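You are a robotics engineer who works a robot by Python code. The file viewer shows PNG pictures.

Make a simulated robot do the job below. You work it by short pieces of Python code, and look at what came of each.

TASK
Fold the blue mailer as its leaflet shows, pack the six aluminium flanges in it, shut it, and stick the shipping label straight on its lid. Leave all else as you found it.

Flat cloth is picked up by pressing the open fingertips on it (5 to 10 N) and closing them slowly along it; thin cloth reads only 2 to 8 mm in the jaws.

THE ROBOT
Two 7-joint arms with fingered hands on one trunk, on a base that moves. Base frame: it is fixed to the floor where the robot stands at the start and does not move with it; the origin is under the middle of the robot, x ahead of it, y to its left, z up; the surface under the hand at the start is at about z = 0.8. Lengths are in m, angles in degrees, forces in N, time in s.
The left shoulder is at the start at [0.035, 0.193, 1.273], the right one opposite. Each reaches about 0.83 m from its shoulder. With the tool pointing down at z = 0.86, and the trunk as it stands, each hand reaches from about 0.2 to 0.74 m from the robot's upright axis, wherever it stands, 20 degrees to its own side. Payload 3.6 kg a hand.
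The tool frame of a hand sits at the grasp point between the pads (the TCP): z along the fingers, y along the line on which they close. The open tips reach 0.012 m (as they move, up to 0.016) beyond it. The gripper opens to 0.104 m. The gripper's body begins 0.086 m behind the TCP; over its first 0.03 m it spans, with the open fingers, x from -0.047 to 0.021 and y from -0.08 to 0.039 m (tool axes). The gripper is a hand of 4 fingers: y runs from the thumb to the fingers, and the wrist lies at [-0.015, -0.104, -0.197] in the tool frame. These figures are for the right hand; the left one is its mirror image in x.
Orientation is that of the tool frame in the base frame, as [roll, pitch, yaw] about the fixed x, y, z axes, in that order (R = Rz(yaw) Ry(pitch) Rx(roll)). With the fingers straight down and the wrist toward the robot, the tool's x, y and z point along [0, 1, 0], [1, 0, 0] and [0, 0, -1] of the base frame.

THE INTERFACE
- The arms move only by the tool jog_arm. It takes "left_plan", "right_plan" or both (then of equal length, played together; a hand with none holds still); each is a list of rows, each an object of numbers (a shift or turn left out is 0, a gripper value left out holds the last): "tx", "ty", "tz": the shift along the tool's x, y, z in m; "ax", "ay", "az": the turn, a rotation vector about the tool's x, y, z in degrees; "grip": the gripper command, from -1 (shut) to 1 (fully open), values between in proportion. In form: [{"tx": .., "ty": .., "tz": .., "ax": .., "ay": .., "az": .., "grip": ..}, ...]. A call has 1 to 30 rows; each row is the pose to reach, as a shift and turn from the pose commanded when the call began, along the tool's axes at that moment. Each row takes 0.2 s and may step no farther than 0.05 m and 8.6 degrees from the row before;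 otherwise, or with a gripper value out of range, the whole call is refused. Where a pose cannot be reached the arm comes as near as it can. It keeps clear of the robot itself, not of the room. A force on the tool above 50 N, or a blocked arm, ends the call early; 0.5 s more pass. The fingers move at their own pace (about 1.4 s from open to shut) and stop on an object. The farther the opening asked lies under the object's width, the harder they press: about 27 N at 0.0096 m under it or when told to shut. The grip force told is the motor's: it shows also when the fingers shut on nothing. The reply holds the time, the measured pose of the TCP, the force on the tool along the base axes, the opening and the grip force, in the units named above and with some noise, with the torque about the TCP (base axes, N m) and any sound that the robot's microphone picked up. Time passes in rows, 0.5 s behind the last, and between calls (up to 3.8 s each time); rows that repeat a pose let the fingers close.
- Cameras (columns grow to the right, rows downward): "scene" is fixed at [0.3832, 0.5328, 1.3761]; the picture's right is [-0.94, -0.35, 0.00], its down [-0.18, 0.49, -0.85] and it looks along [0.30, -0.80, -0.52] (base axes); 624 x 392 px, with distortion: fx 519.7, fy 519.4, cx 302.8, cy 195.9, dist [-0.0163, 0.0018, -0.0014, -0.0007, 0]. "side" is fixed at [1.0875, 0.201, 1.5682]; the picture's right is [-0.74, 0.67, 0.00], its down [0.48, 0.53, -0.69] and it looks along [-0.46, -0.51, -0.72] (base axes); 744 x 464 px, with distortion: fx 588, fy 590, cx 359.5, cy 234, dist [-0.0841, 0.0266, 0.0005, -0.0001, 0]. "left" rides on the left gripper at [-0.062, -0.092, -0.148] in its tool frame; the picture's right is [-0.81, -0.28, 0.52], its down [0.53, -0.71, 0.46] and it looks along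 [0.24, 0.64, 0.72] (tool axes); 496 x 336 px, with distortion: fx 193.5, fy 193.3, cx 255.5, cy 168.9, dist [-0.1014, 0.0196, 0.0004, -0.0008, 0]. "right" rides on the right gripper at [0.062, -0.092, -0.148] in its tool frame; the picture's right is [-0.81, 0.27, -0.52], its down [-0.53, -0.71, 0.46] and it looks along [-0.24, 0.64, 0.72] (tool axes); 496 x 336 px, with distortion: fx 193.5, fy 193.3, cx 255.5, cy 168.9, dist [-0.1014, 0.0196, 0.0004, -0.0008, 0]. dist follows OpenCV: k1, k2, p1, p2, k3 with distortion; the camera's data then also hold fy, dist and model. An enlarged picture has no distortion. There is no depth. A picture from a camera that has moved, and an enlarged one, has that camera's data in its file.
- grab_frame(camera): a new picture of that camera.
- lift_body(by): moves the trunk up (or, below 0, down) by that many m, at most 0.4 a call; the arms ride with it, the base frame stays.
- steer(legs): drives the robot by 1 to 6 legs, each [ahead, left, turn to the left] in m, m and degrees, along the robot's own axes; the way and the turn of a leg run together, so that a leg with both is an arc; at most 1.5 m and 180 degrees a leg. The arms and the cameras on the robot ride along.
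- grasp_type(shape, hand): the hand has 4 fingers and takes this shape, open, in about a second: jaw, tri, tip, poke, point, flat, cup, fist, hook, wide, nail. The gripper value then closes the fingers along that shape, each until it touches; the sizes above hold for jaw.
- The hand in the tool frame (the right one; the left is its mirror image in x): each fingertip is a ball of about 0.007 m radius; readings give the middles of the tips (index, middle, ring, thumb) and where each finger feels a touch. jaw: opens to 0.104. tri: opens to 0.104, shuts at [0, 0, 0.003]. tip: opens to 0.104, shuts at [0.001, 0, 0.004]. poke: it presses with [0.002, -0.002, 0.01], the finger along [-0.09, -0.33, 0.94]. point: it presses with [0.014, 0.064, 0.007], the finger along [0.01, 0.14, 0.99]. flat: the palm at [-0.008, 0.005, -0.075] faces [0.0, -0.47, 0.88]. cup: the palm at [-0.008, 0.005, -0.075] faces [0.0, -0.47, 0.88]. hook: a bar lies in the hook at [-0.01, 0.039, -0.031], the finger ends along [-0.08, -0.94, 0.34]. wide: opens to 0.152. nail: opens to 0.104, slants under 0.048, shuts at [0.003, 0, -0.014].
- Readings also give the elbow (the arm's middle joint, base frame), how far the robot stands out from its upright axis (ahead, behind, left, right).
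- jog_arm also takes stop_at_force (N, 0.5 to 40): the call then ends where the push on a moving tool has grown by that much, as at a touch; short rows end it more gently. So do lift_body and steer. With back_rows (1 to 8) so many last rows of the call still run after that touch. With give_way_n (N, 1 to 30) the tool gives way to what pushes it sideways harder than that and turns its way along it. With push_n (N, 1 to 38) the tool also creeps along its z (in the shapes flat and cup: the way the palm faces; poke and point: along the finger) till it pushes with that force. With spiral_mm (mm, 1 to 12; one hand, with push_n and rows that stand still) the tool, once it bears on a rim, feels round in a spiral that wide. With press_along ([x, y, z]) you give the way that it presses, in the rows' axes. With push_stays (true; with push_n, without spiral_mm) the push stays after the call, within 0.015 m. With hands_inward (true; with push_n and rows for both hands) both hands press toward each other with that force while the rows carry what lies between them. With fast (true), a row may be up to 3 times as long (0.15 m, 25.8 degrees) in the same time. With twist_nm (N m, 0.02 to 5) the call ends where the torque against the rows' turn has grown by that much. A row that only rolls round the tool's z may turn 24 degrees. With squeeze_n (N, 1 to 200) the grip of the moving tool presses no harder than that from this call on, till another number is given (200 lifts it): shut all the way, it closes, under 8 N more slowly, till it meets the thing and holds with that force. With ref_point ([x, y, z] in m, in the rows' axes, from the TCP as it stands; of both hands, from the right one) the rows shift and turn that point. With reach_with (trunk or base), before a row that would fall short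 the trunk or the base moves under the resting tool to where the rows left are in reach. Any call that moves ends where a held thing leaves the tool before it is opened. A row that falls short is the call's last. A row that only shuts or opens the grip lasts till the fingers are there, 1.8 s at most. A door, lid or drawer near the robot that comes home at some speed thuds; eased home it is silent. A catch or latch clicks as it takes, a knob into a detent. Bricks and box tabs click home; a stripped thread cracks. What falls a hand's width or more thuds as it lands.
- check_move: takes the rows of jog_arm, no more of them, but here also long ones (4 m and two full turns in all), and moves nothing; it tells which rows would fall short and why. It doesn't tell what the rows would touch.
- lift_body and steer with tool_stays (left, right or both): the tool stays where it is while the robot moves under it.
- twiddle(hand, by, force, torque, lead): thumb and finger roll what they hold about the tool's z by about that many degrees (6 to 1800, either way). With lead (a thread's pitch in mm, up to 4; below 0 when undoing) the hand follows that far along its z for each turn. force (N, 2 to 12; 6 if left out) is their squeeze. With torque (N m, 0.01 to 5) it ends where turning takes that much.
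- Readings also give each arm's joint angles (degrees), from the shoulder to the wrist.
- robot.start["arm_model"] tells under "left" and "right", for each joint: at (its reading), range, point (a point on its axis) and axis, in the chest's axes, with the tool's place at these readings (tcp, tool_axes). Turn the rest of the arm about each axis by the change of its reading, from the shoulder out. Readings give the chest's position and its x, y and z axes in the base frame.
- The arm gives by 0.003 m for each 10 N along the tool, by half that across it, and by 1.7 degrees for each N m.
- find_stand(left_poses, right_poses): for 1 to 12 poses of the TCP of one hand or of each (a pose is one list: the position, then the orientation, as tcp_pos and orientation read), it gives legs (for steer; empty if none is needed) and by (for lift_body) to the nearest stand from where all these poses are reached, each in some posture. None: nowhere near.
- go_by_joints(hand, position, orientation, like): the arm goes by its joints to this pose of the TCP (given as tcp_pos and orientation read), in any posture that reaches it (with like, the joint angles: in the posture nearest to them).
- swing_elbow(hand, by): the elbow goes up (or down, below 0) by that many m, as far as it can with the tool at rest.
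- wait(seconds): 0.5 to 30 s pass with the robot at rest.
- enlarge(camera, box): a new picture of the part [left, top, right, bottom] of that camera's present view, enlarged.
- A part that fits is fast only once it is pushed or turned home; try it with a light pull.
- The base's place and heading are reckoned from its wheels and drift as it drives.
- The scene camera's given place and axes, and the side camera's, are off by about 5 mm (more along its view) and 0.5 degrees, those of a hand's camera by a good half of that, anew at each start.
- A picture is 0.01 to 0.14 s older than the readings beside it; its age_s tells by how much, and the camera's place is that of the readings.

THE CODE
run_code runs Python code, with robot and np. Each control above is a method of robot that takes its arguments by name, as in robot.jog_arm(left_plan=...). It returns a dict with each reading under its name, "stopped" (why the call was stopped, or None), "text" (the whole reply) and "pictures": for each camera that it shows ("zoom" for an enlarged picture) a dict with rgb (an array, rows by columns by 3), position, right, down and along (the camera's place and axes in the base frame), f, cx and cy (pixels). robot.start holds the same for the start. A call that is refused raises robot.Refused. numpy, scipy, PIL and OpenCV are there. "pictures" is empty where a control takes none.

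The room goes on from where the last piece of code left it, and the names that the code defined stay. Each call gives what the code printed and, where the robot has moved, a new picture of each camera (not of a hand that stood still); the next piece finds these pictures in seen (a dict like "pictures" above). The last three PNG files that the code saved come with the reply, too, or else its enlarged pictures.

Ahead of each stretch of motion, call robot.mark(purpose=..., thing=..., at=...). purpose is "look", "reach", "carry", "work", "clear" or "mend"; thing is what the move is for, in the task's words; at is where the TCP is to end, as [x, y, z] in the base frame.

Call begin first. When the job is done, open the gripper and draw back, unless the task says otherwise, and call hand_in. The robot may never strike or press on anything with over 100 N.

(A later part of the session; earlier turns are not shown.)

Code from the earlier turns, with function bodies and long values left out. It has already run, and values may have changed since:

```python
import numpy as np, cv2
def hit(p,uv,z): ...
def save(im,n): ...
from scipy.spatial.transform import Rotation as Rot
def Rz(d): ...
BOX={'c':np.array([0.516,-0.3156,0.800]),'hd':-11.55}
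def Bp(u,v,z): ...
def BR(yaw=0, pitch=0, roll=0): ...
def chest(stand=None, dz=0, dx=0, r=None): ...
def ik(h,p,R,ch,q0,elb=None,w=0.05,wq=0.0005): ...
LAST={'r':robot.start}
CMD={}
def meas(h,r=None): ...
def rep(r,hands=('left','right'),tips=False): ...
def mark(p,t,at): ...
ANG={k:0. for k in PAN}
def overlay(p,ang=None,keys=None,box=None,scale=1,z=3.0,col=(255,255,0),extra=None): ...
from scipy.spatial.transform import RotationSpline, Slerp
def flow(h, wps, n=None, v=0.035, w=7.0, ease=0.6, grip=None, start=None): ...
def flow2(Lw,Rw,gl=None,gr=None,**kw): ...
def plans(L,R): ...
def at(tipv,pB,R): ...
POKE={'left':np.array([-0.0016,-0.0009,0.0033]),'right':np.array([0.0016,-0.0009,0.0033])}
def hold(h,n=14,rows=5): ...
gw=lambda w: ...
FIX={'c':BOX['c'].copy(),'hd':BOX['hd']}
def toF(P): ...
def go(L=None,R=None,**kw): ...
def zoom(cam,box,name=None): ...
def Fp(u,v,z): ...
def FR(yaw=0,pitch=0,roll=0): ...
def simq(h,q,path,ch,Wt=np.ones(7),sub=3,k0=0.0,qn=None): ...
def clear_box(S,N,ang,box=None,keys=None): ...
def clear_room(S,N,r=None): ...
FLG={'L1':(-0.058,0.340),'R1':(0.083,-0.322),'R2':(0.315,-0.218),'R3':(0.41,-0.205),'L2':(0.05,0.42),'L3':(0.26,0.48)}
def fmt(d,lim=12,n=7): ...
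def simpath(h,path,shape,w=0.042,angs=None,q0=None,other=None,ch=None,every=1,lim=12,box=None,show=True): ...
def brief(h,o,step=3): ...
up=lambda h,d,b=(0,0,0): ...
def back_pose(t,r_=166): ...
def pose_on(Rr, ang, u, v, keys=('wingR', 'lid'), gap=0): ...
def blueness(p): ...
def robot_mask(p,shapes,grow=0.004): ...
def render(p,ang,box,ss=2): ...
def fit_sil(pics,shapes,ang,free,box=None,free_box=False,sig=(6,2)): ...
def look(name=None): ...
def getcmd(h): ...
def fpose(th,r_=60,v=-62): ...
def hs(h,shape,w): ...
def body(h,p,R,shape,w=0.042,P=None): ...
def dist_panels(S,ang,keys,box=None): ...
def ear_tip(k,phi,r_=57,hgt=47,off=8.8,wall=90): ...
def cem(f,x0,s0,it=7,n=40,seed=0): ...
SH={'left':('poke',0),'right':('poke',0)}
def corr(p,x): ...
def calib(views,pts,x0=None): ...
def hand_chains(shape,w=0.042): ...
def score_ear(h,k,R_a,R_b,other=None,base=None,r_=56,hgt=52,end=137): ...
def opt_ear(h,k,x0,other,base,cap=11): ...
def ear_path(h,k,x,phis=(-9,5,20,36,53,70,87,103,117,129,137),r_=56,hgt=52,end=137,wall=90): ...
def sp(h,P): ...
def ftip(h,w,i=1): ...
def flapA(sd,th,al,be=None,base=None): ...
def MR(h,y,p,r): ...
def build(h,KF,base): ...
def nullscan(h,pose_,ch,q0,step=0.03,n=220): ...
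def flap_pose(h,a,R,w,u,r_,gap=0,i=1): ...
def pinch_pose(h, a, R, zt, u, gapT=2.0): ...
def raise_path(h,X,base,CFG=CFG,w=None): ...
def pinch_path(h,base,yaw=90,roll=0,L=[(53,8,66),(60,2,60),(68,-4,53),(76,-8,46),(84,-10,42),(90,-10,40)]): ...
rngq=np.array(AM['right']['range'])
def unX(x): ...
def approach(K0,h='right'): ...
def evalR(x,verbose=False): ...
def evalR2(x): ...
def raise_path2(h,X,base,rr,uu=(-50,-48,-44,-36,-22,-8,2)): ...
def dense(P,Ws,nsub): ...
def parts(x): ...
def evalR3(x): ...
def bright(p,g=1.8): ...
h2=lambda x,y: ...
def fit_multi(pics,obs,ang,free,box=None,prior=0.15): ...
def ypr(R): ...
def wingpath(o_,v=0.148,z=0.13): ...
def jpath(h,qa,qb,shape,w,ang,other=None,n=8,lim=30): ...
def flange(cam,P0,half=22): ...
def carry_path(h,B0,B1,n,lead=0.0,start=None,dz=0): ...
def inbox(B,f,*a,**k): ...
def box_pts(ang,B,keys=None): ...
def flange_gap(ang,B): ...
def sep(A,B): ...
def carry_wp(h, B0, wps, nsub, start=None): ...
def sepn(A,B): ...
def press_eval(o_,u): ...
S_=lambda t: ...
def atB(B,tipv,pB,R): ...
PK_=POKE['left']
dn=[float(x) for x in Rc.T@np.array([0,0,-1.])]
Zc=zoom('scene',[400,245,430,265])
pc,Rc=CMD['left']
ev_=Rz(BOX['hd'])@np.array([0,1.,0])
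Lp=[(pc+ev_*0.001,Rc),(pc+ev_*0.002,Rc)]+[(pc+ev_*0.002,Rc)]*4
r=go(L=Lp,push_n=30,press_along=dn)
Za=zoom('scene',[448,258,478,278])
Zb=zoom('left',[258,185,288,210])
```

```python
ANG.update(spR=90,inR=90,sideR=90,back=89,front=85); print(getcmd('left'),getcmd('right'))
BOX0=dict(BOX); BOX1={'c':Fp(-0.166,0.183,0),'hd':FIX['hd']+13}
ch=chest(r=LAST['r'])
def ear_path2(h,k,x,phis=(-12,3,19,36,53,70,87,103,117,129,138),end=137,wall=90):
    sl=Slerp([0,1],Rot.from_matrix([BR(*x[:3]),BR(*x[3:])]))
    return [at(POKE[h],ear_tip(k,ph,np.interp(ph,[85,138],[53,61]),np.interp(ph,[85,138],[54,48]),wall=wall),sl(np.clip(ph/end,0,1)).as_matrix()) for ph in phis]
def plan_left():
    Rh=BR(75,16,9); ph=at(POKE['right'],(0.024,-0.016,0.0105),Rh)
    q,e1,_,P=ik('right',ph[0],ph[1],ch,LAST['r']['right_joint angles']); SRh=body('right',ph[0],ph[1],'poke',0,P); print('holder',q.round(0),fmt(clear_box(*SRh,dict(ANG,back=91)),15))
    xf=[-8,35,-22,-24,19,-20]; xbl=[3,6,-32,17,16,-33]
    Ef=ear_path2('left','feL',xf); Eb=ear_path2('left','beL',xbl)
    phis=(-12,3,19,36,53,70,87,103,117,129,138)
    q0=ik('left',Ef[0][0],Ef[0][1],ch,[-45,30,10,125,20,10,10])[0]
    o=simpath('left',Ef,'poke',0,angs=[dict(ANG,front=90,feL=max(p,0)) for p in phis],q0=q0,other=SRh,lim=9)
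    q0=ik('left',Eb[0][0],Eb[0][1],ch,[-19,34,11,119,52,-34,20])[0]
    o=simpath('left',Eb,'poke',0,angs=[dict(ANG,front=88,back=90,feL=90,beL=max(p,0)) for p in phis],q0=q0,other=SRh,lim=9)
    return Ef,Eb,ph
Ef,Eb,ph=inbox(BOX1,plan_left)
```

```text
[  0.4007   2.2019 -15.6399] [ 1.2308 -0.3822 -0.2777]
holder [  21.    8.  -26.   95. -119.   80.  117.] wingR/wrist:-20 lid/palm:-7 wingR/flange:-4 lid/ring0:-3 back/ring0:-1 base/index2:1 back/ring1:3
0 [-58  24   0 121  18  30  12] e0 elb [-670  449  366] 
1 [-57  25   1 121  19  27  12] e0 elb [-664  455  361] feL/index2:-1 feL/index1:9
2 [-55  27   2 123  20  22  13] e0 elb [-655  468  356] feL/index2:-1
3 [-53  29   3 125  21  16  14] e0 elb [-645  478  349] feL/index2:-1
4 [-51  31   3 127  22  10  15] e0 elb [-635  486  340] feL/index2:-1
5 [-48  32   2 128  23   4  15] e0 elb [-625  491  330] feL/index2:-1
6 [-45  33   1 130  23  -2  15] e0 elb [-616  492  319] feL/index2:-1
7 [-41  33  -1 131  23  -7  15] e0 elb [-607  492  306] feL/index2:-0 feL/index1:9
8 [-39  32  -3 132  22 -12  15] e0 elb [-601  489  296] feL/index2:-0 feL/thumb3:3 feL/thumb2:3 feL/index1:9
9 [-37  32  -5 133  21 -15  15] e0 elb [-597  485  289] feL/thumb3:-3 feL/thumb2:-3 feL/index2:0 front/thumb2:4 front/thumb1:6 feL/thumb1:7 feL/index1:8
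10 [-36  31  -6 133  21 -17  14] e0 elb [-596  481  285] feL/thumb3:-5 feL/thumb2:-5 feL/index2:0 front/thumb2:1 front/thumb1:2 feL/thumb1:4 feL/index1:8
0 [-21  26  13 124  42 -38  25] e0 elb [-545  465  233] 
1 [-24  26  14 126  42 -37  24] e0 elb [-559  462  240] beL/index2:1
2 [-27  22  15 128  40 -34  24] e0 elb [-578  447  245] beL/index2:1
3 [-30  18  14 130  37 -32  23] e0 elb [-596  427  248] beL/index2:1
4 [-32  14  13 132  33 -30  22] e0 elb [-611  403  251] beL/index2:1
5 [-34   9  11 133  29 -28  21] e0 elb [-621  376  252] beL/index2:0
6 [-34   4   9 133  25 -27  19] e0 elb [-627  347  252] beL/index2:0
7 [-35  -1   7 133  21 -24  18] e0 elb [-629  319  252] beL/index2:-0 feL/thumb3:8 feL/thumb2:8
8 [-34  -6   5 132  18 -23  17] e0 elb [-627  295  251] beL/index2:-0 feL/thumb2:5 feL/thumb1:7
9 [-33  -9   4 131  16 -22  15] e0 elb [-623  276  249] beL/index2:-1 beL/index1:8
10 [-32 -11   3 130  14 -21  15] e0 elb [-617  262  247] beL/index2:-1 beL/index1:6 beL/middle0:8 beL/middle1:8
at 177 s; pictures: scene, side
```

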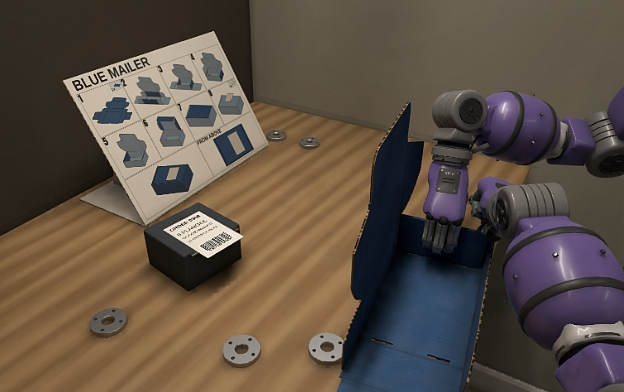

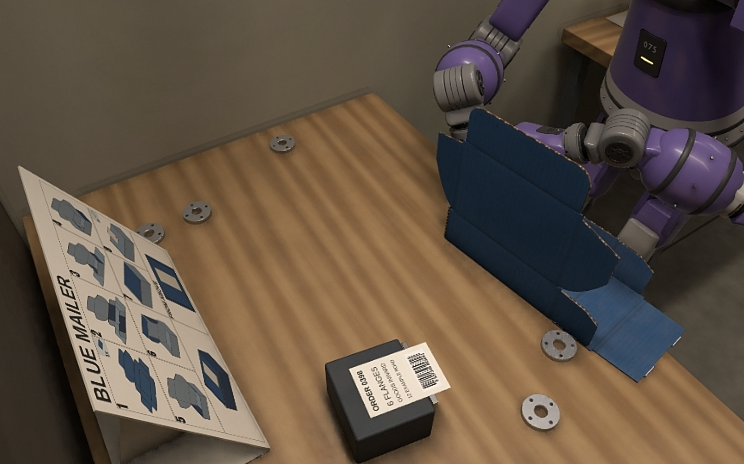

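```python
def ear_path2(h,k,x,phis=(-12,3,19,36,53,70,87,103,117,129,138),end=137,wall=90,rr=(53,61),hh=(54,48)):
    sl=Slerp([0,1],Rot.from_matrix([BR(*x[:3]),BR(*x[3:])]))
    return [at(POKE[h],ear_tip(k,ph,np.interp(ph,[85,138],rr),np.interp(ph,[85,138],hh),wall=wall),sl(np.clip(ph/end,0,1)).as_matrix()) for ph in phis]
xf=[-8,35,-22,-24,19,-20]; xbl=[3,6,-32,17,16,-33]
def holder_try():
    for o_,u in [((75,16,-9),0.024),((75,16,-14),0.024),((70,18,-10),0.022)]:
        Rh=BR(*o_); ph=at(POKE['right'],(u,-0.016,0.0105),Rh); q,e1,_,P=ik('right',ph[0],ph[1],ch,LAST['r']['right_joint angles']); SRh=body('right',ph[0],ph[1],'poke',0,P); print('holder',o_,q.round(0),(toF(P[3])*1000).round(0),fmt(clear_box(*SRh,dict(ANG,back=91)),20))
inbox(BOX1,holder_try)
f0=toF(CMD['right'][0]); g=(CMD['right'][0]-BOX0['c'])@Rz(BOX0['hd']); f1=toF(BOX1['c']+Rz(BOX1['hd'])@g); print(f0,f1)
RC,BS=carry_wp('right',BOX0,[(f1[0]+0.002,f1[1],15,0)],[6])
Rb0=inbox(BOX1,BR,*xbl[:3]); Rl0=CMD['left'][1]; sl=Slerp([0,1],Rot.from_matrix([Rl0,Rb0])); S_=lambda t: sl(t).as_matrix()
pl=meas('left')[0]
Lw=[(pl+np.array([0,0,0.016]),Rl0),atB(BOX0,PK_,(-0.055,-0.04,0.104),FR(-74,26,5)),atB(BOX1,PK_,(-0.035,0.10,0.09),FR(-45,22,-18)),atB(BOX1,PK_,(0.02,0.215,0.07),S_(0.85)),atB(BOX1,PK_,(0.07,0.228,0.06),Rb0)]
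LC=flow('left',Lw); n=len(LC); print(n)
pad=3; RC2=([(CMD['right'][0],CMD['right'][1],-1)]*pad+RC+[RC[-1]]*n)[:n]; BS2=([BOX0]*pad+BS+[BS[-1]]*n)[:n]
oL=simq('left',LAST['r']['left_joint angles'],LC,ch); oR=simq('right',LAST['r']['right_joint angles'],RC2,ch)
for i in range(0,n):
    A=body('left',LC[i][0],LC[i][1],'poke',0,oL[i][1]); B_=body('right',RC2[i][0],RC2[i][1],'jaw',0.008,oR[i][1]); d=clear_box(*A,ANG,BS2[i]); d.update(clear_room(*A))
    print(i,oL[i][0].round(0),round(oL[i][2]*1000),(toF(oL[i][1][3])*1000).round(0),fmt(d,25,3),sepn(A,B_))
print(robot.check_move(**plans(LC,RC2))['text'].split('\n')[0])
```

```text
holder (75, 16, -9) [  12.   12.  -28.  108. -129.   65.  112.] [-415. -117.  162.] base/index2:1 back/ring1:15 back/ring0:15 lid/ring0:18 spR/flange:20
holder (75, 16, -14) [   9.   13.  -29.  110. -131.   60.  110.] [-430. -121.  163.] base/index2:1 back/ring1:19 back/ring0:19 spR/flange:19 spR/wrist:20
holder (70, 18, -10) [   8.   11.  -27.  110. -130.   60.  113.] [-437. -115.  163.] base/index2:1 spR/flange:16 spR/wrist:17 back/ring1:17 back/ring0:17 inR/flange:18 inR/wrist:18
[-0.1323  0.0628  0.0418] [-0.1456  0.0686  0.0418]
18
0 [ 10.  30. -48. 132.  20. -46. -23.] 0 [-414.  453.  189.] spR/index2:-1 inR/index2:1 sideR/index2:2 (9, 'ring1', 'palm')
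1 [ 10.  30. -48. 134.  21. -48. -22.] 0 [-411.  454.  190.] spR/index2:12 inR/index2:14 sideR/index2:14 (8, 'ring1', 'palm')
2 [ 11.  36. -45. 135.  29. -43. -22.] 0 [-406.  482.  205.] spR/index2:22 inR/index2:23 (3, 'ring0', 'palm')
3 [ 10.  47. -43. 135.  42. -34. -23.] 0 [-401.  531.  242.]  (17, 'ring0', 'palm')
4 [  7.  56. -41. 136.  50. -25. -23.] 0 [-406.  565.  280.]  (36, 'middle0', 'palm')
5 [  2.  65. -38. 135.  57. -15. -21.] 0 [-412.  593.  323.]  (68, 'middle0', 'index0')
6 [  3.  77. -44. 134.  67.  -2. -21.] 0 [-399.  616.  378.]  (103, 'middle0', 'middle0')
7 [ 20.  85. -67. 131.  58.  10.  -4.] 0 [-382.  626.  419.]  (137, 'middle0', 'middle0')
8 [ 17.  89. -68. 130.  66.  17.  -6.] 0 [-386.  628.  438.]  (167, 'middle0', 'middle0')
9 [ 14.  91. -70. 129.  73.  25.  -9.] 0 [-388.  630.  451.]  (194, 'index0', 'middle0')
10 [ 13.  93. -72. 128.  80.  30.  -9.] 0 [-389.  630.  460.]  (218, 'index0', 'middle0')
11 [ 12.  94. -73. 128.  86.  35.  -9.] 0 [-389.  630.  464.]  (235, 'index2', 'ring0')
12 [ 12.  94. -74. 127.  92.  38.  -9.] 0 [-390.  630.  466.]  (249, 'index2', 'ring0')
13 [ 12.  94. -74. 127.  98.  40.  -9.] 0 [-390.  630.  466.]  (260, 'index2', 'ring0')
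14 [ 13.  94. -74. 127. 104.  41.  -9.] 0 [-390.  630.  464.]  (269, 'index2', 'ring0')
15 [ 14.  93. -72. 125. 109.  39.  -7.] 0 [-389.  630.  462.]  (275, 'index2', 'ring0')
16 [ 16.  93. -71. 124. 114.  36.  -7.] 0 [-388.  630.  458.]  (281, 'index2', 'ring0')
17 [ 17.  92. -69. 123. 118.  34.  -7.] 0 [-387.  630.  454.]  (285, 'index2', 'ring0')
every row is in reach
at 177 s; pictures: scene, side
```

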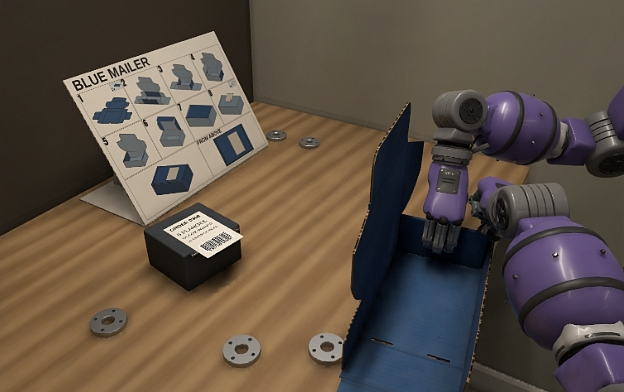

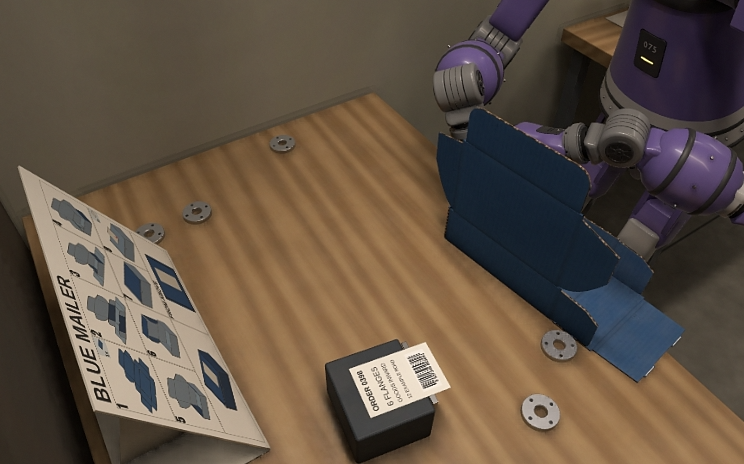

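```python
Lw=[(pl+Rz(BOX['hd'])@np.array([-0.004,0.002,0.016]),Rl0),atB(BOX0,PK_,(-0.07,-0.06,0.104),FR(-75,24,10)),atB(BOX1,PK_,(-0.045,0.04,0.10),FR(-58,24,-8))]
LC=flow('left',Lw,n=9); n=len(LC)
pad=3; RC2=([(CMD['right'][0],CMD['right'][1],-1)]*pad+RC+[RC[-1]]*n)[:n]; BS2=([BOX0]*pad+BS+[BS[-1]]*n)[:n]
oL=simq('left',LAST['r']['left_joint angles'],LC,ch); oR=simq('right',LAST['r']['right_joint angles'],RC2,ch)
for i in range(0,n):
    A=body('left',LC[i][0],LC[i][1],'poke',0,oL[i][1]); B_=body('right',RC2[i][0],RC2[i][1],'jaw',0.008,oR[i][1]); d=clear_box(*A,ANG,BS2[i]); d.update(clear_room(*A))
    print(i,oL[i][0].round(0),round(oL[i][2]*1000),(toF(oL[i][1][3])*1000).round(0),fmt(d,25,3),sepn(A,B_))
print(robot.check_move(**plans(LC,RC2))['text'].split('\n')[0])
pb=atB(BOX1,PK_,(0.04,0.225,0.062),Rb0); qb=ik('left',pb[0],pb[1],ch,[-21,30,8,124,45,-35,22],wq=0.002)[0]
inbox(BOX1,jpath,'left',oL[-1][0],qb,'poke',0,ANG,B_)
```

```text
0 [  9.  30. -48. 132.  20. -45. -23.] 0 [-417.  456.  191.] spR/index2:-4 inR/index2:-3 sideR/index2:0 (10, 'ring1', 'palm')
1 [  9.  30. -48. 135.  20. -48. -22.] 0 [-416.  454.  190.] spR/index2:11 inR/index2:12 sideR/index2:13 (12, 'ring1', 'palm')
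2 [  8.  34. -46. 136.  24. -45. -21.] 0 [-418.  474.  201.] spR/index2:20 inR/index2:21 front/index2:23 (13, 'ring0', 'palm')
3 [  6.  43. -43. 138.  31. -38. -21.] 0 [-423.  515.  229.] front/index2:25 (22, 'ring0', 'palm')
4 [  3.  49. -39. 139.  36. -32. -18.] 0 [-428.  541.  254.]  (33, 'ring0', 'palm')
5 [ -0.  55. -36. 139.  41. -27. -16.] 0 [-430.  565.  281.]  (46, 'middle0', 'palm')
6 [ -3.  62. -34. 138.  46. -21. -15.] 0 [-428.  585.  310.]  (63, 'middle0', 'index0')
7 [ -4.  67. -34. 137.  51. -15. -14.] 0 [-423.  599.  335.]  (77, 'middle0', 'index0')
8 [ -4.  71. -35. 137.  54. -10. -14.] 0 [-416.  607.  353.]  (85, 'middle0', 'middle0')
every row is in reach
[ -4  71 -35 137  54 -10 -14] [-43.  41. 103.] elb [-416.  607.  353.] 
[ -8  66 -28 135  55 -12 -10] [-26.  37. 104.] elb [-432.  598.  335.] 
[-13  62 -21 134  55 -14  -6] [ -8.  40. 104.] elb [-451.  588.  321.] 
[-18  57 -14 133  56 -16  -2] [  9.  51. 102.] elb [-473.  577.  310.] lid/ring1:18 lid/ring0:18 lid/palm:20 wingL/palm:21
[-22  52  -7 131  56 -17   2] [25. 71. 97.] elb [-496.  565.  302.] lid/ring1:2 lid/ring0:2 wingL/ring0:4 wingL/palm:6
[-27  48   0 130  57 -19   5] [38. 98. 91.] elb [-521.  552.  298.] wingL/ring0:-9 wingL/ring1:-9 lid/middle0:-6 lid/middle1:-6
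[-31  43   8 129  57 -21   9] [ 46. 134.  82.] elb [-547.  537.  298.] wingL/middle0:-10 wingL/middle1:-9 wingL/index1:-3 wingL/index0:-3
[-36  38  15 127  58 -22  13] [ 47. 178.  73.] elb [-572.  522.  302.] beL/index2:22 wingL/index1:23 wingL/index0:23 beL/index1:28
[-41  34  22 126  58 -24  17] [ 41. 228.  64.] elb [-598.  505.  310.]
at 177 s; pictures: scene, side
```

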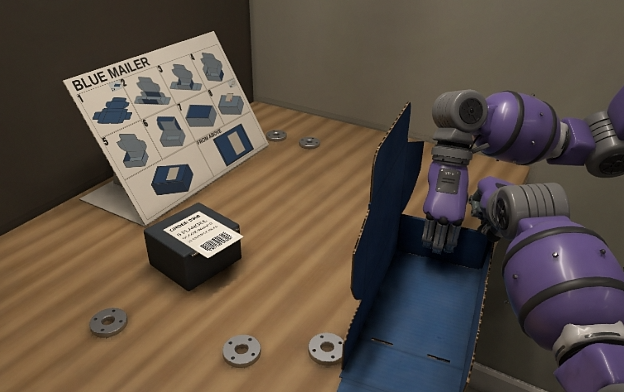

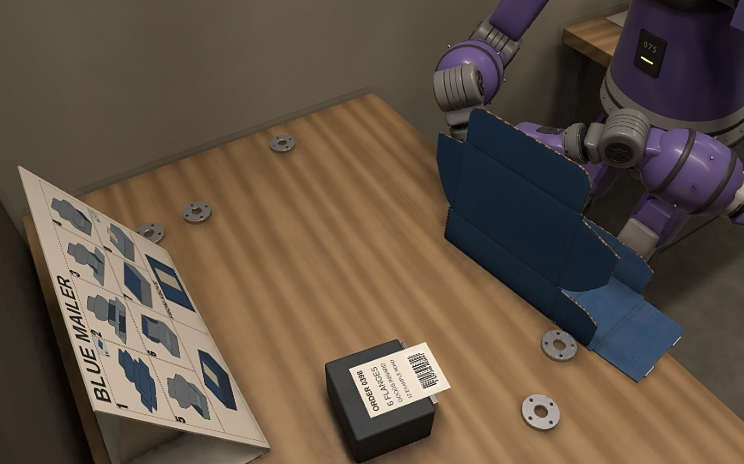

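```python
def leftway(x,n=None):
    return flow('left',[(pl+Rz(BOX['hd'])@np.array([-0.004,0.002,0.016]),Rl0),atB(BOX0,PK_,(-0.068,-0.07,0.104),FR(*x[0:3])),atB(BOX1,PK_,(-0.025,0.03,0.095),FR(*x[3:6])),atB(BOX1,PK_,(-0.01,0.15,0.075),FR(*x[6:9])),atB(BOX1,PK_,(0.04,0.222,0.062),Rb0)],n=n)
def ev(x):
    P=leftway(x); o=simq('left',LAST['r']['left_joint angles'],P,ch,sub=1); Q=np.array([a[0] for a in o]); mg=np.minimum(Q-rngq[:,0],rngq[:,1]-Q).min(); cl=99
    for i in range(2,len(P),2):
        A=body('left',P[i][0],P[i][1],'poke',0,o[i][1]); cl=min(cl,dist_panels(A[0],ANG,['front','lid','wingL','feL','beL'],BOX1).min(),sepn(A,B_)[0] if i<7 else 99)
        Qf=toF(A[0][:,:3]); hi=Qf[:,2]>0.05; cl=min(cl,((np.hypot(Qf[hi,0]+0.44,Qf[hi,1]-0.123)-A[0][hi,3])[A[1][hi]!='upper']-0.125).min()*1000)
    ez=toF(o[-1][1][3])[2]*1000
    return min(mg,5)+min(cl,12)-0.05*max(ez-270,0)-0.4*len(P),dict(mg=round(mg),cl=round(cl),ez=round(ez),n=len(P),q=Q[-1].round(0))
b=cem(ev,[-70,24,8, -40,20,-12, -5,12,-22],[6,6,6,14,10,10,14,10,10],it=7,n=30); print(b[0],b[1].round(0),b[2]); xw=b[1]
LC=leftway(xw); n=len(LC); RC2=([(CMD['right'][0],CMD['right'][1],-1)]*pad+RC+[RC[-1]]*n)[:n]
print(robot.check_move(**plans(LC,RC2))['text'].split('\n')[0])
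```

```text
3.5595592222632915 [-83.  27.  16. -49.  33. -14. -17.  12. -16.] {'mg': 8, 'cl': 7, 'ez': 287, 'n': 19, 'q': array([-37.,  27.,  24., 126.,  61., -31.,   9.])}
every row is in reach
at 177 s; pictures: scene, side
```

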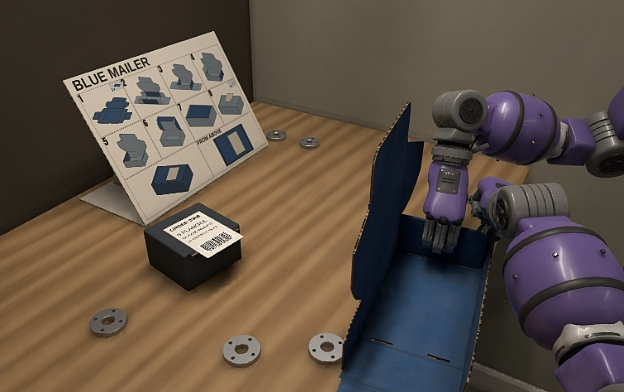

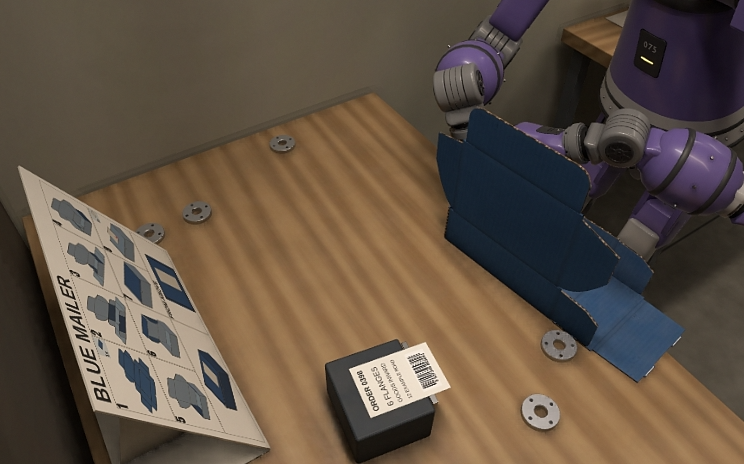

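```python
BS2=([BOX0]*pad+BS+[BS[-1]]*n)[:n]
oL=simq('left',LAST['r']['left_joint angles'],LC,ch); oR=simq('right',LAST['r']['right_joint angles'],RC2,ch); worst=99
for i in range(2,n):
    A=body('left',LC[i][0],LC[i][1],'poke',0,oL[i][1]); B_=body('right',RC2[i][0],RC2[i][1],'jaw',0.008,oR[i][1]); d=clear_box(*A,ANG,BS2[i]); d.update(clear_room(*A)); s_=sepn(A,B_)
    worst=min([worst,s_[0]]+list(d.values())); print(i,oL[i][0].round(0),fmt(d,20,3),s_)
if worst>6:
    mark('carry','mailer',RC2[-1][0])
    r=go(LC,RC2,quiet=True,squeeze_n=22); BOX.update(BOX1); rep(r,tips=True)
    a=zoom('side',[400,60,744,400]); A2,B2=fit_sil([a],SH,ANG,['back','lid'],free_box=True); save(overlay(a,A2,box=B2),'a.png')
    Zs=zoom('scene',[400,205,520,295]); save(cv2.resize(bright(Zs,2.4)['rgb'],None,fx=2,fy=2),'b.png')
```

```text
2 [ 10.  41. -47. 136.  30. -36. -26.]  (19, 'ring0', 'palm')
3 [  9.  49. -46. 136.  38. -26. -27.]  (27, 'ring0', 'palm')
4 [  5.  54. -44. 135.  42. -19. -24.]  (35, 'middle0', 'palm')
5 [  3.  59. -43. 134.  47. -11. -21.]  (45, 'middle0', 'palm')
6 [  4.  65. -45. 132.  54.  -3. -18.]  (62, 'middle0', 'middle0')
7 [  8.  71. -52. 129.  57.   8. -13.]  (83, 'middle0', 'middle0')
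8 [-16.  69. -26. 132.  71.   2. -25.]  (108, 'middle0', 'middle0')
9 [-33.  58.  -5. 133.  70.  -9. -24.]  (135, 'index0', 'middle0')
10 [-39.  49.   5. 135.  63. -18. -18.]  (162, 'index0', 'middle0')
11 [-41.  42.  11. 136.  58. -25. -11.]  (186, 'index0', 'ring0')
12 [-42.  37.  15. 136.  55. -28.  -6.]  (208, 'index0', 'ring0')
13 [-43.  36.  18. 134.  59. -26.  -4.]  (226, 'index2', 'ring0')
14 [-43.  34.  19. 131.  61. -26.  -2.]  (240, 'index2', 'ring0')
15 [-42.  33.  21. 130.  62. -26.   2.]  (252, 'index2', 'ring0')
16 [-40.  31.  22. 128.  62. -27.   5.]  (262, 'index2', 'ring0')
17 [-39.  29.  23. 127.  62. -29.   8.]  (270, 'index2', 'ring0')
18 [-38.  28.  24. 126.  61. -30.  11.]  (275, 'index2', 'ring0')
   (resync left )
t 180.8 stopped: None
  left tcpB [ 38.1 227.7  71.7] F [ 0.4  0.3 -0.2] w 0.0 ff 0.0 elbowB [-0.36   0.4    0.305] q [-40  31  24 129  56 -28  18]
    tipsB [[39.2, 225.3, 69.8], [28.7, 258.8, 107.3], [24.9, 277.5, 106.4], [29.9, 243.5, 109.2]]
  right tcpB [  -3.6 -115.8   41.7] F [-0.1 -0.2  0.2] w 0.0072 ff 22.0 elbowB [-0.234 -0.304  0.186] q [  30   21  -36  112 -129   98  117]
    tipsB [[-11.0, -104.7, 35.4], [5.3, -106.2, 37.7], [22.4, -107.3, 42.1], [-4.6, -123.8, 41.0]]
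   | right_touch: [[0.0063, 0.0076, 0.0048], [-0.0093, 0.0037, 0.0031], [-0.0255, 0.0, -0.0004], [0.0009, -0.0025, 0.0023]]
   | left joints allow a turn about the tool's z of: [10.0, -90.0]
   | right joints allow a turn about the tool's z of: [50.0, -270.0]
sil {'back': 90.3, 'lid': -2.5} box [-150.5  184.4    0. ] 6.07
at 181 s; pictures: scene, right, left, side, a.png, b.png
```

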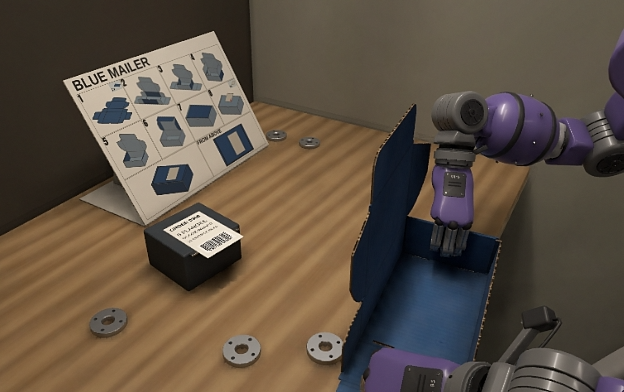

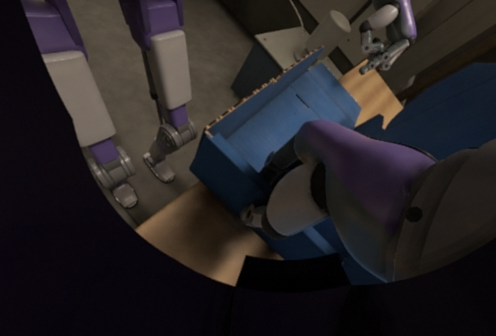

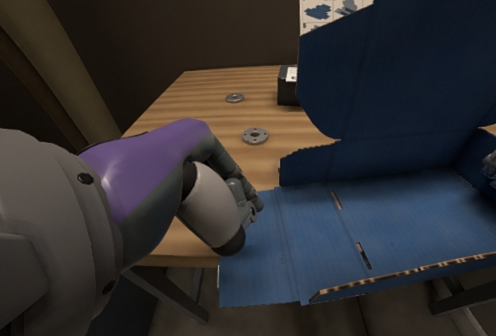

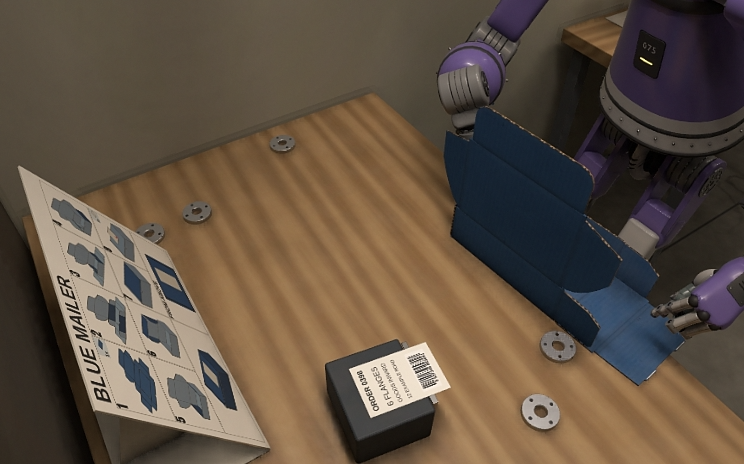

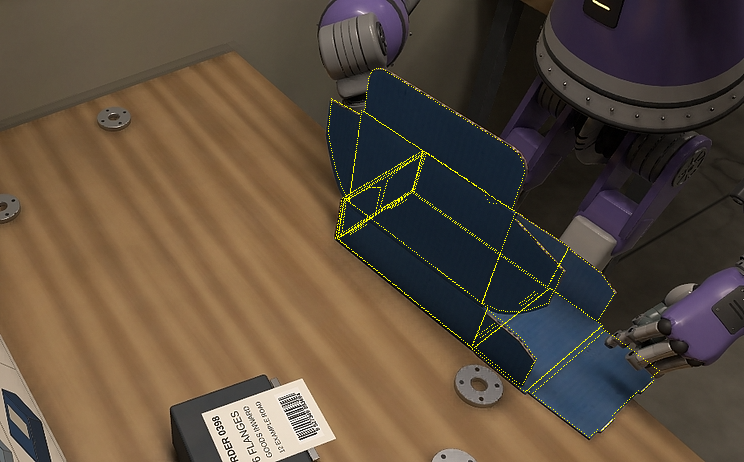

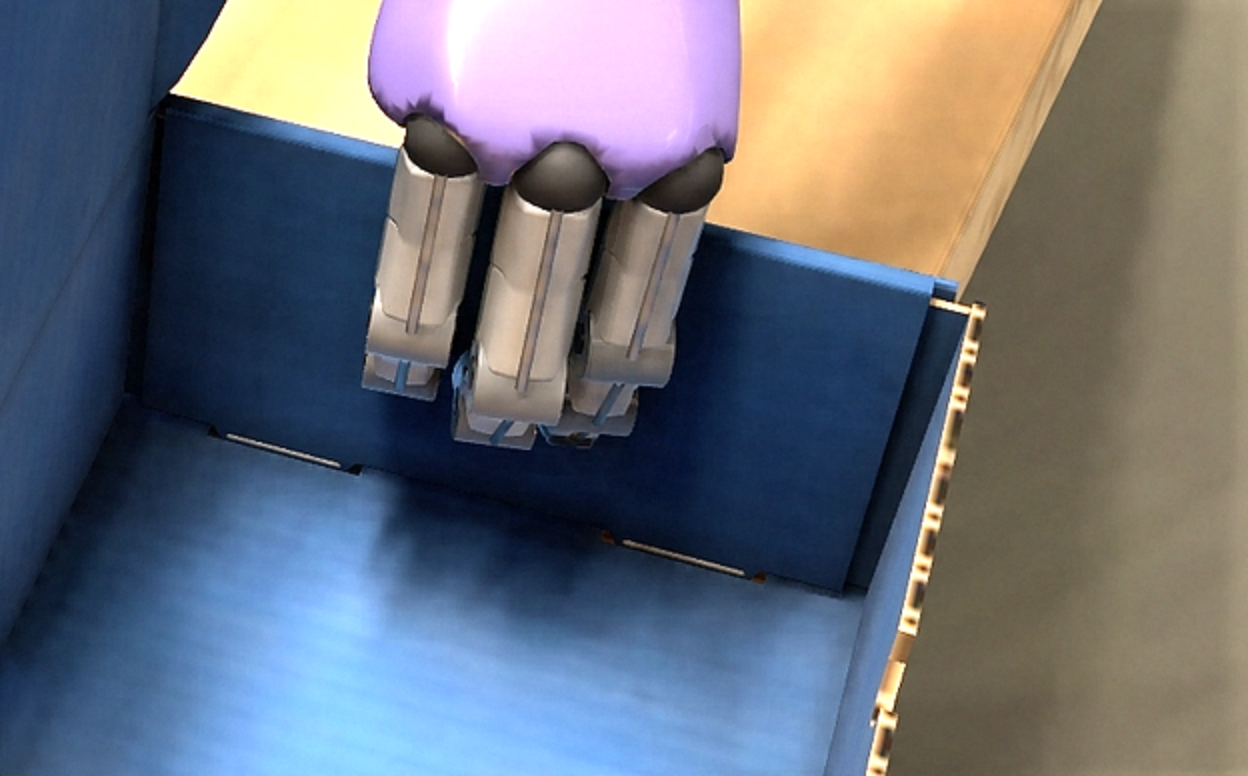

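```python
BOX.update(B2); print(getcmd('right'),getcmd('left')); pc,Rc=CMD['right']; eu=Rz(FIX['hd'])@np.array([1.,0,0]); ev_=Rz(BOX['hd'])@np.array([0,1.,0])
p1=pc-eu*0.02
P=flow('right',[(p1,Rc)],n=4,grip=-1); P+=[(p1,Rc,-1)]
mark('carry','mailer',p1); r=go(R=P,squeeze_n=12)
BOX['c']=BOX['c']-eu*0.019
Rh=BR(75,16,-9)
P=[(p1,Rc,gw(0.022)),(p1,Rc,gw(0.036)),(p1+np.array([0,0,0.005]),Rc,gw(0.04))]
P+=flow('right',[(p1+np.array([0,0,0.04])+ev_*0.002,Rc),(Bp(0.005,-0.095,0.108),BR(88,0,-3)),(Bp(0.018,-0.04,0.105),Rh)],start=P[-1][:2],grip=gw(0.04),v=0.03)
simpath('right',P[2:],'jaw',0.04,lim=12)
mark('clear','mailer right side wall',P[-1][0]); r=go(R=P,squeeze_n=200); SH['right']=('jaw',0.04)
a=zoom('side',[400,60,744,400]); A2,B2=fit_sil([a],SH,ANG,['back','lid'],free_box=True); save(overlay(a,A2,box=B2),'a.png')
Zs=zoom('scene',[400,205,520,295]); save(cv2.resize(bright(Zs,2.4)['rgb'],None,fx=2,fy=2),'b.png')
```

```text
[-0.0004 -0.7414  0.2011] [ 0.7685 -1.4705  0.5702]
t 182.1 stopped: None
  right tcpB [ -24.7 -114.3   40.4] F [-0.5 -0.2 -0.3] w 0.0088 ff 11.9 elbowB [-0.229 -0.332  0.181] q [  26   22  -36  116 -130   97  118]
    tipsB [[-33.4, -104.1, 34.1], [-16.6, -103.7, 36.7], [0.4, -101.9, 39.2], [-23.2, -123.2, 40.1]]
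   | right_touch: [[0.0079, 0.0081, 0.0032], [-0.0098, 0.0038, 0.0032], [-0.0261, 0.0, 0.0013], [-0.0003, -0.0038, 0.001]]
   | right joints allow a turn about the tool's z of: [50.0, -260.0]
0 [  27   22  -36  117 -130   98  119] e0 elb [-339 -171  184] wingR/wrist:9 sideR/thumb2:10 sideR/thumb3:10 inR/index2:12 spR/thumb2:12
1 [  28   22  -35  119 -128  101  121] e0 elb [-333 -170  185] 
2 [  29   21  -34  122 -127  103  124] e0 elb [-328 -168  186] 
3 [  27   21  -30  125 -126  101  128] e0 elb [-338 -167  183] 
4 [  24   20  -27  126 -127   98  131] e0 elb [-350 -163  179] 
5 [  20   19  -25  128 -128   92  132] e0 elb [-372 -158  173] 
6 [  15   17  -24  129 -131   85  131] e0 elb [-395 -149  168] 
7 [  12   15  -24  129 -133   79  130] e0 elb [-414 -138  165] 
8 [   9   13  -24  129 -135   75  130] e0 elb [-427 -130  164] 
t 186.0 stopped: None
  right tcpB [ 16.4 -38.4 104.5] F [ 0.7  0.1 -0.2] w 0.0388 ff 0.0 elbowB [-0.282 -0.301  0.17 ] q [  11   16  -26  128 -134   72  132]
    tipsB [[17.8, -10.8, 107.1], [34.0, -15.3, 109.8], [49.5, -20.7, 116.9], [9.8, -63.7, 93.6]]
   | right joints allow a turn about the tool's z of: [30.0, -280.0]
sil {'back': 88.8, 'lid': -0.6} box [-173.5  184.8    0. ] 7.53
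at 186 s; pictures: scene, right, side, a.png, b.png
```

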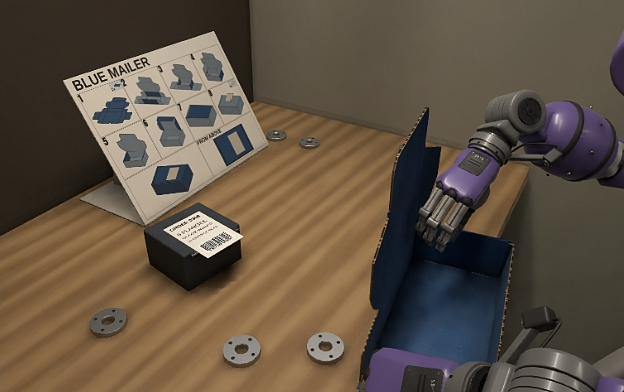

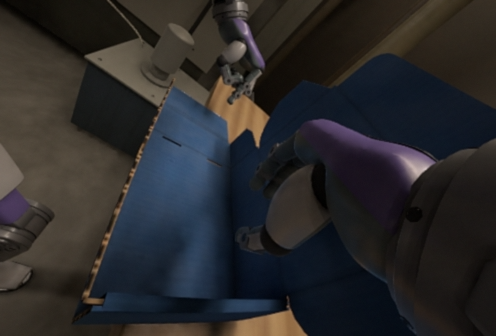

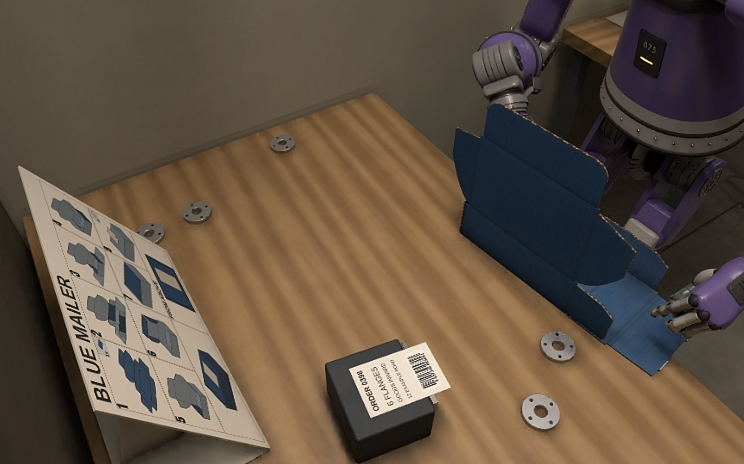

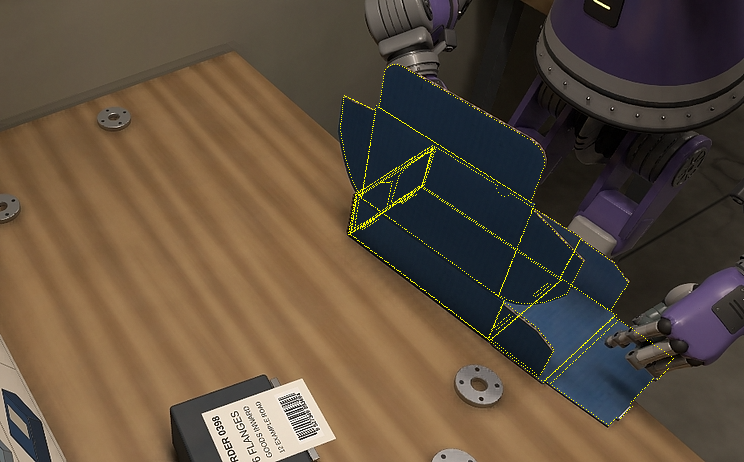

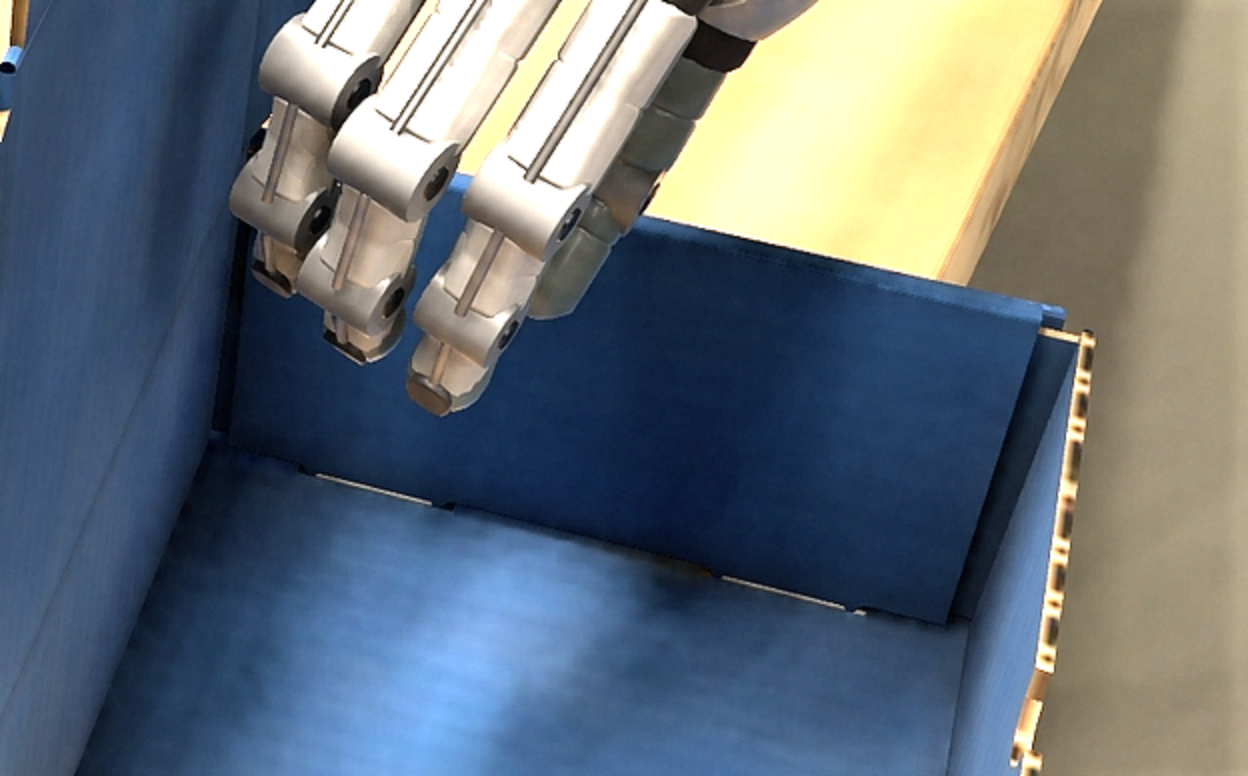

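```python
BOX.update(B2); ANG.update(back=88.5,lid=0); FLG['L1']=tuple(toF(hit(zoom('side',[400,60,744,400]),(478,383),0.809))[:2]); print(FLG['L1'])
Rh=BR(75,16,-9); ph=at(POKE['right'],(0.024,-0.016,0.0108),Rh)
mark('reach','mailer base',ph[0])
r=robot.grasp_type(shape='poke',hand='right'); LAST['r']=r; SH['right']=('poke',0); print(r['right_fingertips'],r['right_grip_width']); getcmd('right'); getcmd('left')
ch=chest(r=r)
Eb=ear_path2('left','beL',xbl,wall=89,rr=(55,60),hh=(53,49)); Eb0=ear_path2('left','beL',xbl,phis=(-14,),wall=89,rr=(55,60),hh=(53,49))[0]
LC,RC=flow2([at(PK_,(0.092,0.212,0.062),BR(*xbl[:3])),at(PK_,(0.104,0.186,0.057),BR(*xbl[:3])),Eb0],[ph],gr=-1,v=0.025)
simpath('left',LC,'poke',0,lim=12); simpath('right',RC,'poke',0,lim=12,every=2)
r=go(LC,RC); r=hold('right',22,4); print(getcmd('right'),getcmd('left'))
a=zoom('side',[400,60,744,400]); A2,B2=fit_sil([a],SH,ANG,['back','lid'],free_box=True); save(overlay(a,A2,box=B2),'a.png')
```

```text
(np.float64(-0.05203961842664474), np.float64(0.35170919353007885))
[[0.0019, 0.0037, 0.004], [-0.0092, -0.0037, -0.0442], [-0.0254, -0.0068, -0.0493], [0.0111, -0.0009, -0.0371]] 0.0
0 [-36  33  23 127  56 -30  18] e0 elb [-587  501  296] 
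1 [-31  36  20 123  58 -31  18] e0 elb [-562  515  287] 
2 [-26  40  17 120  60 -31  17] e0 elb [-538  526  281] 
3 [-22  39  14 119  58 -32  19] e0 elb [-523  523  267] 
4 [-18  36  11 120  52 -35  21] e0 elb [-518  507  250] 
5 [-18  33  10 121  48 -36  23] e0 elb [-521  497  243] beL/thumb3:10 beL/thumb2:10
0 [  10   16  -26  127 -134   71  130] e0 elb [-424 -143  168] 
2 [   9   15  -28  120 -134   65  125] e0 elb [-430 -137  167] 
4 [   9   14  -30  113 -133   60  120] e0 elb [-431 -130  166] base/index2:11
5 [   9   14  -30  111 -133   59  119] e0 elb [-431 -128  165] base/index2:1 table/index2:4
t 189.3 stopped: None
  left tcpB [ 99.8 169.5  55.8] F [0.  0.  0.3] w 0.0 ff 0.0 elbowB [-0.3    0.357  0.243] q [-18  34  10 121  48 -36  23]
    tipsB [[100.8, 167.1, 54.0], [90.5, 201.3, 90.7], [87.0, 220.1, 89.4], [91.5, 186.1, 92.9]]
  right tcpB [ 24.7 -16.1  13.6] F [-0.3 -0.3 -0.6] w 0.0 ff 0.0 elbowB [-0.298 -0.274  0.164] q [   9   13  -30  111 -133   60  118]
    tipsB [[23.1, -13.4, 11.2], [21.7, -32.8, 59.2], [34.2, -42.4, 67.9], [8.6, -26.0, 50.8]]
   | left joints allow a turn about the tool's z of: [10.0, -90.0]
   | right joints allow a turn about the tool's z of: [20.0, -270.0]
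t 190.4 stopped: None
  right tcpB [ 24.2 -15.9  12.7] F [-2.3 -1.8 23. ] w 0.0 ff 0.0 elbowB [-0.299 -0.277  0.164] q [   8   13  -30  110 -132   58  117]
    tipsB [[22.1, -14.9, 9.2], [21.0, -33.3, 58.0], [33.5, -43.1, 66.6], [7.9, -26.4, 49.7]]
   | left_mean force: [0.16, -0.22, -0.21]
   | right_mean force: [-1.39, -1.58, 15.52]
   | right_touch: [[0.0048, 0.0032, 0.0097], -, -, -]
   | right joints allow a turn about the tool's z of: [20.0, -260.0]
[  1.2748  -0.2263 -10.6459] [0.7923 0.9498 0.4274]
sil {'back': 90.1, 'lid': -2.2} box [-172.9  184.3    0. ] 7.65
at 190 s; pictures: scene, right, left, side, a.png
```

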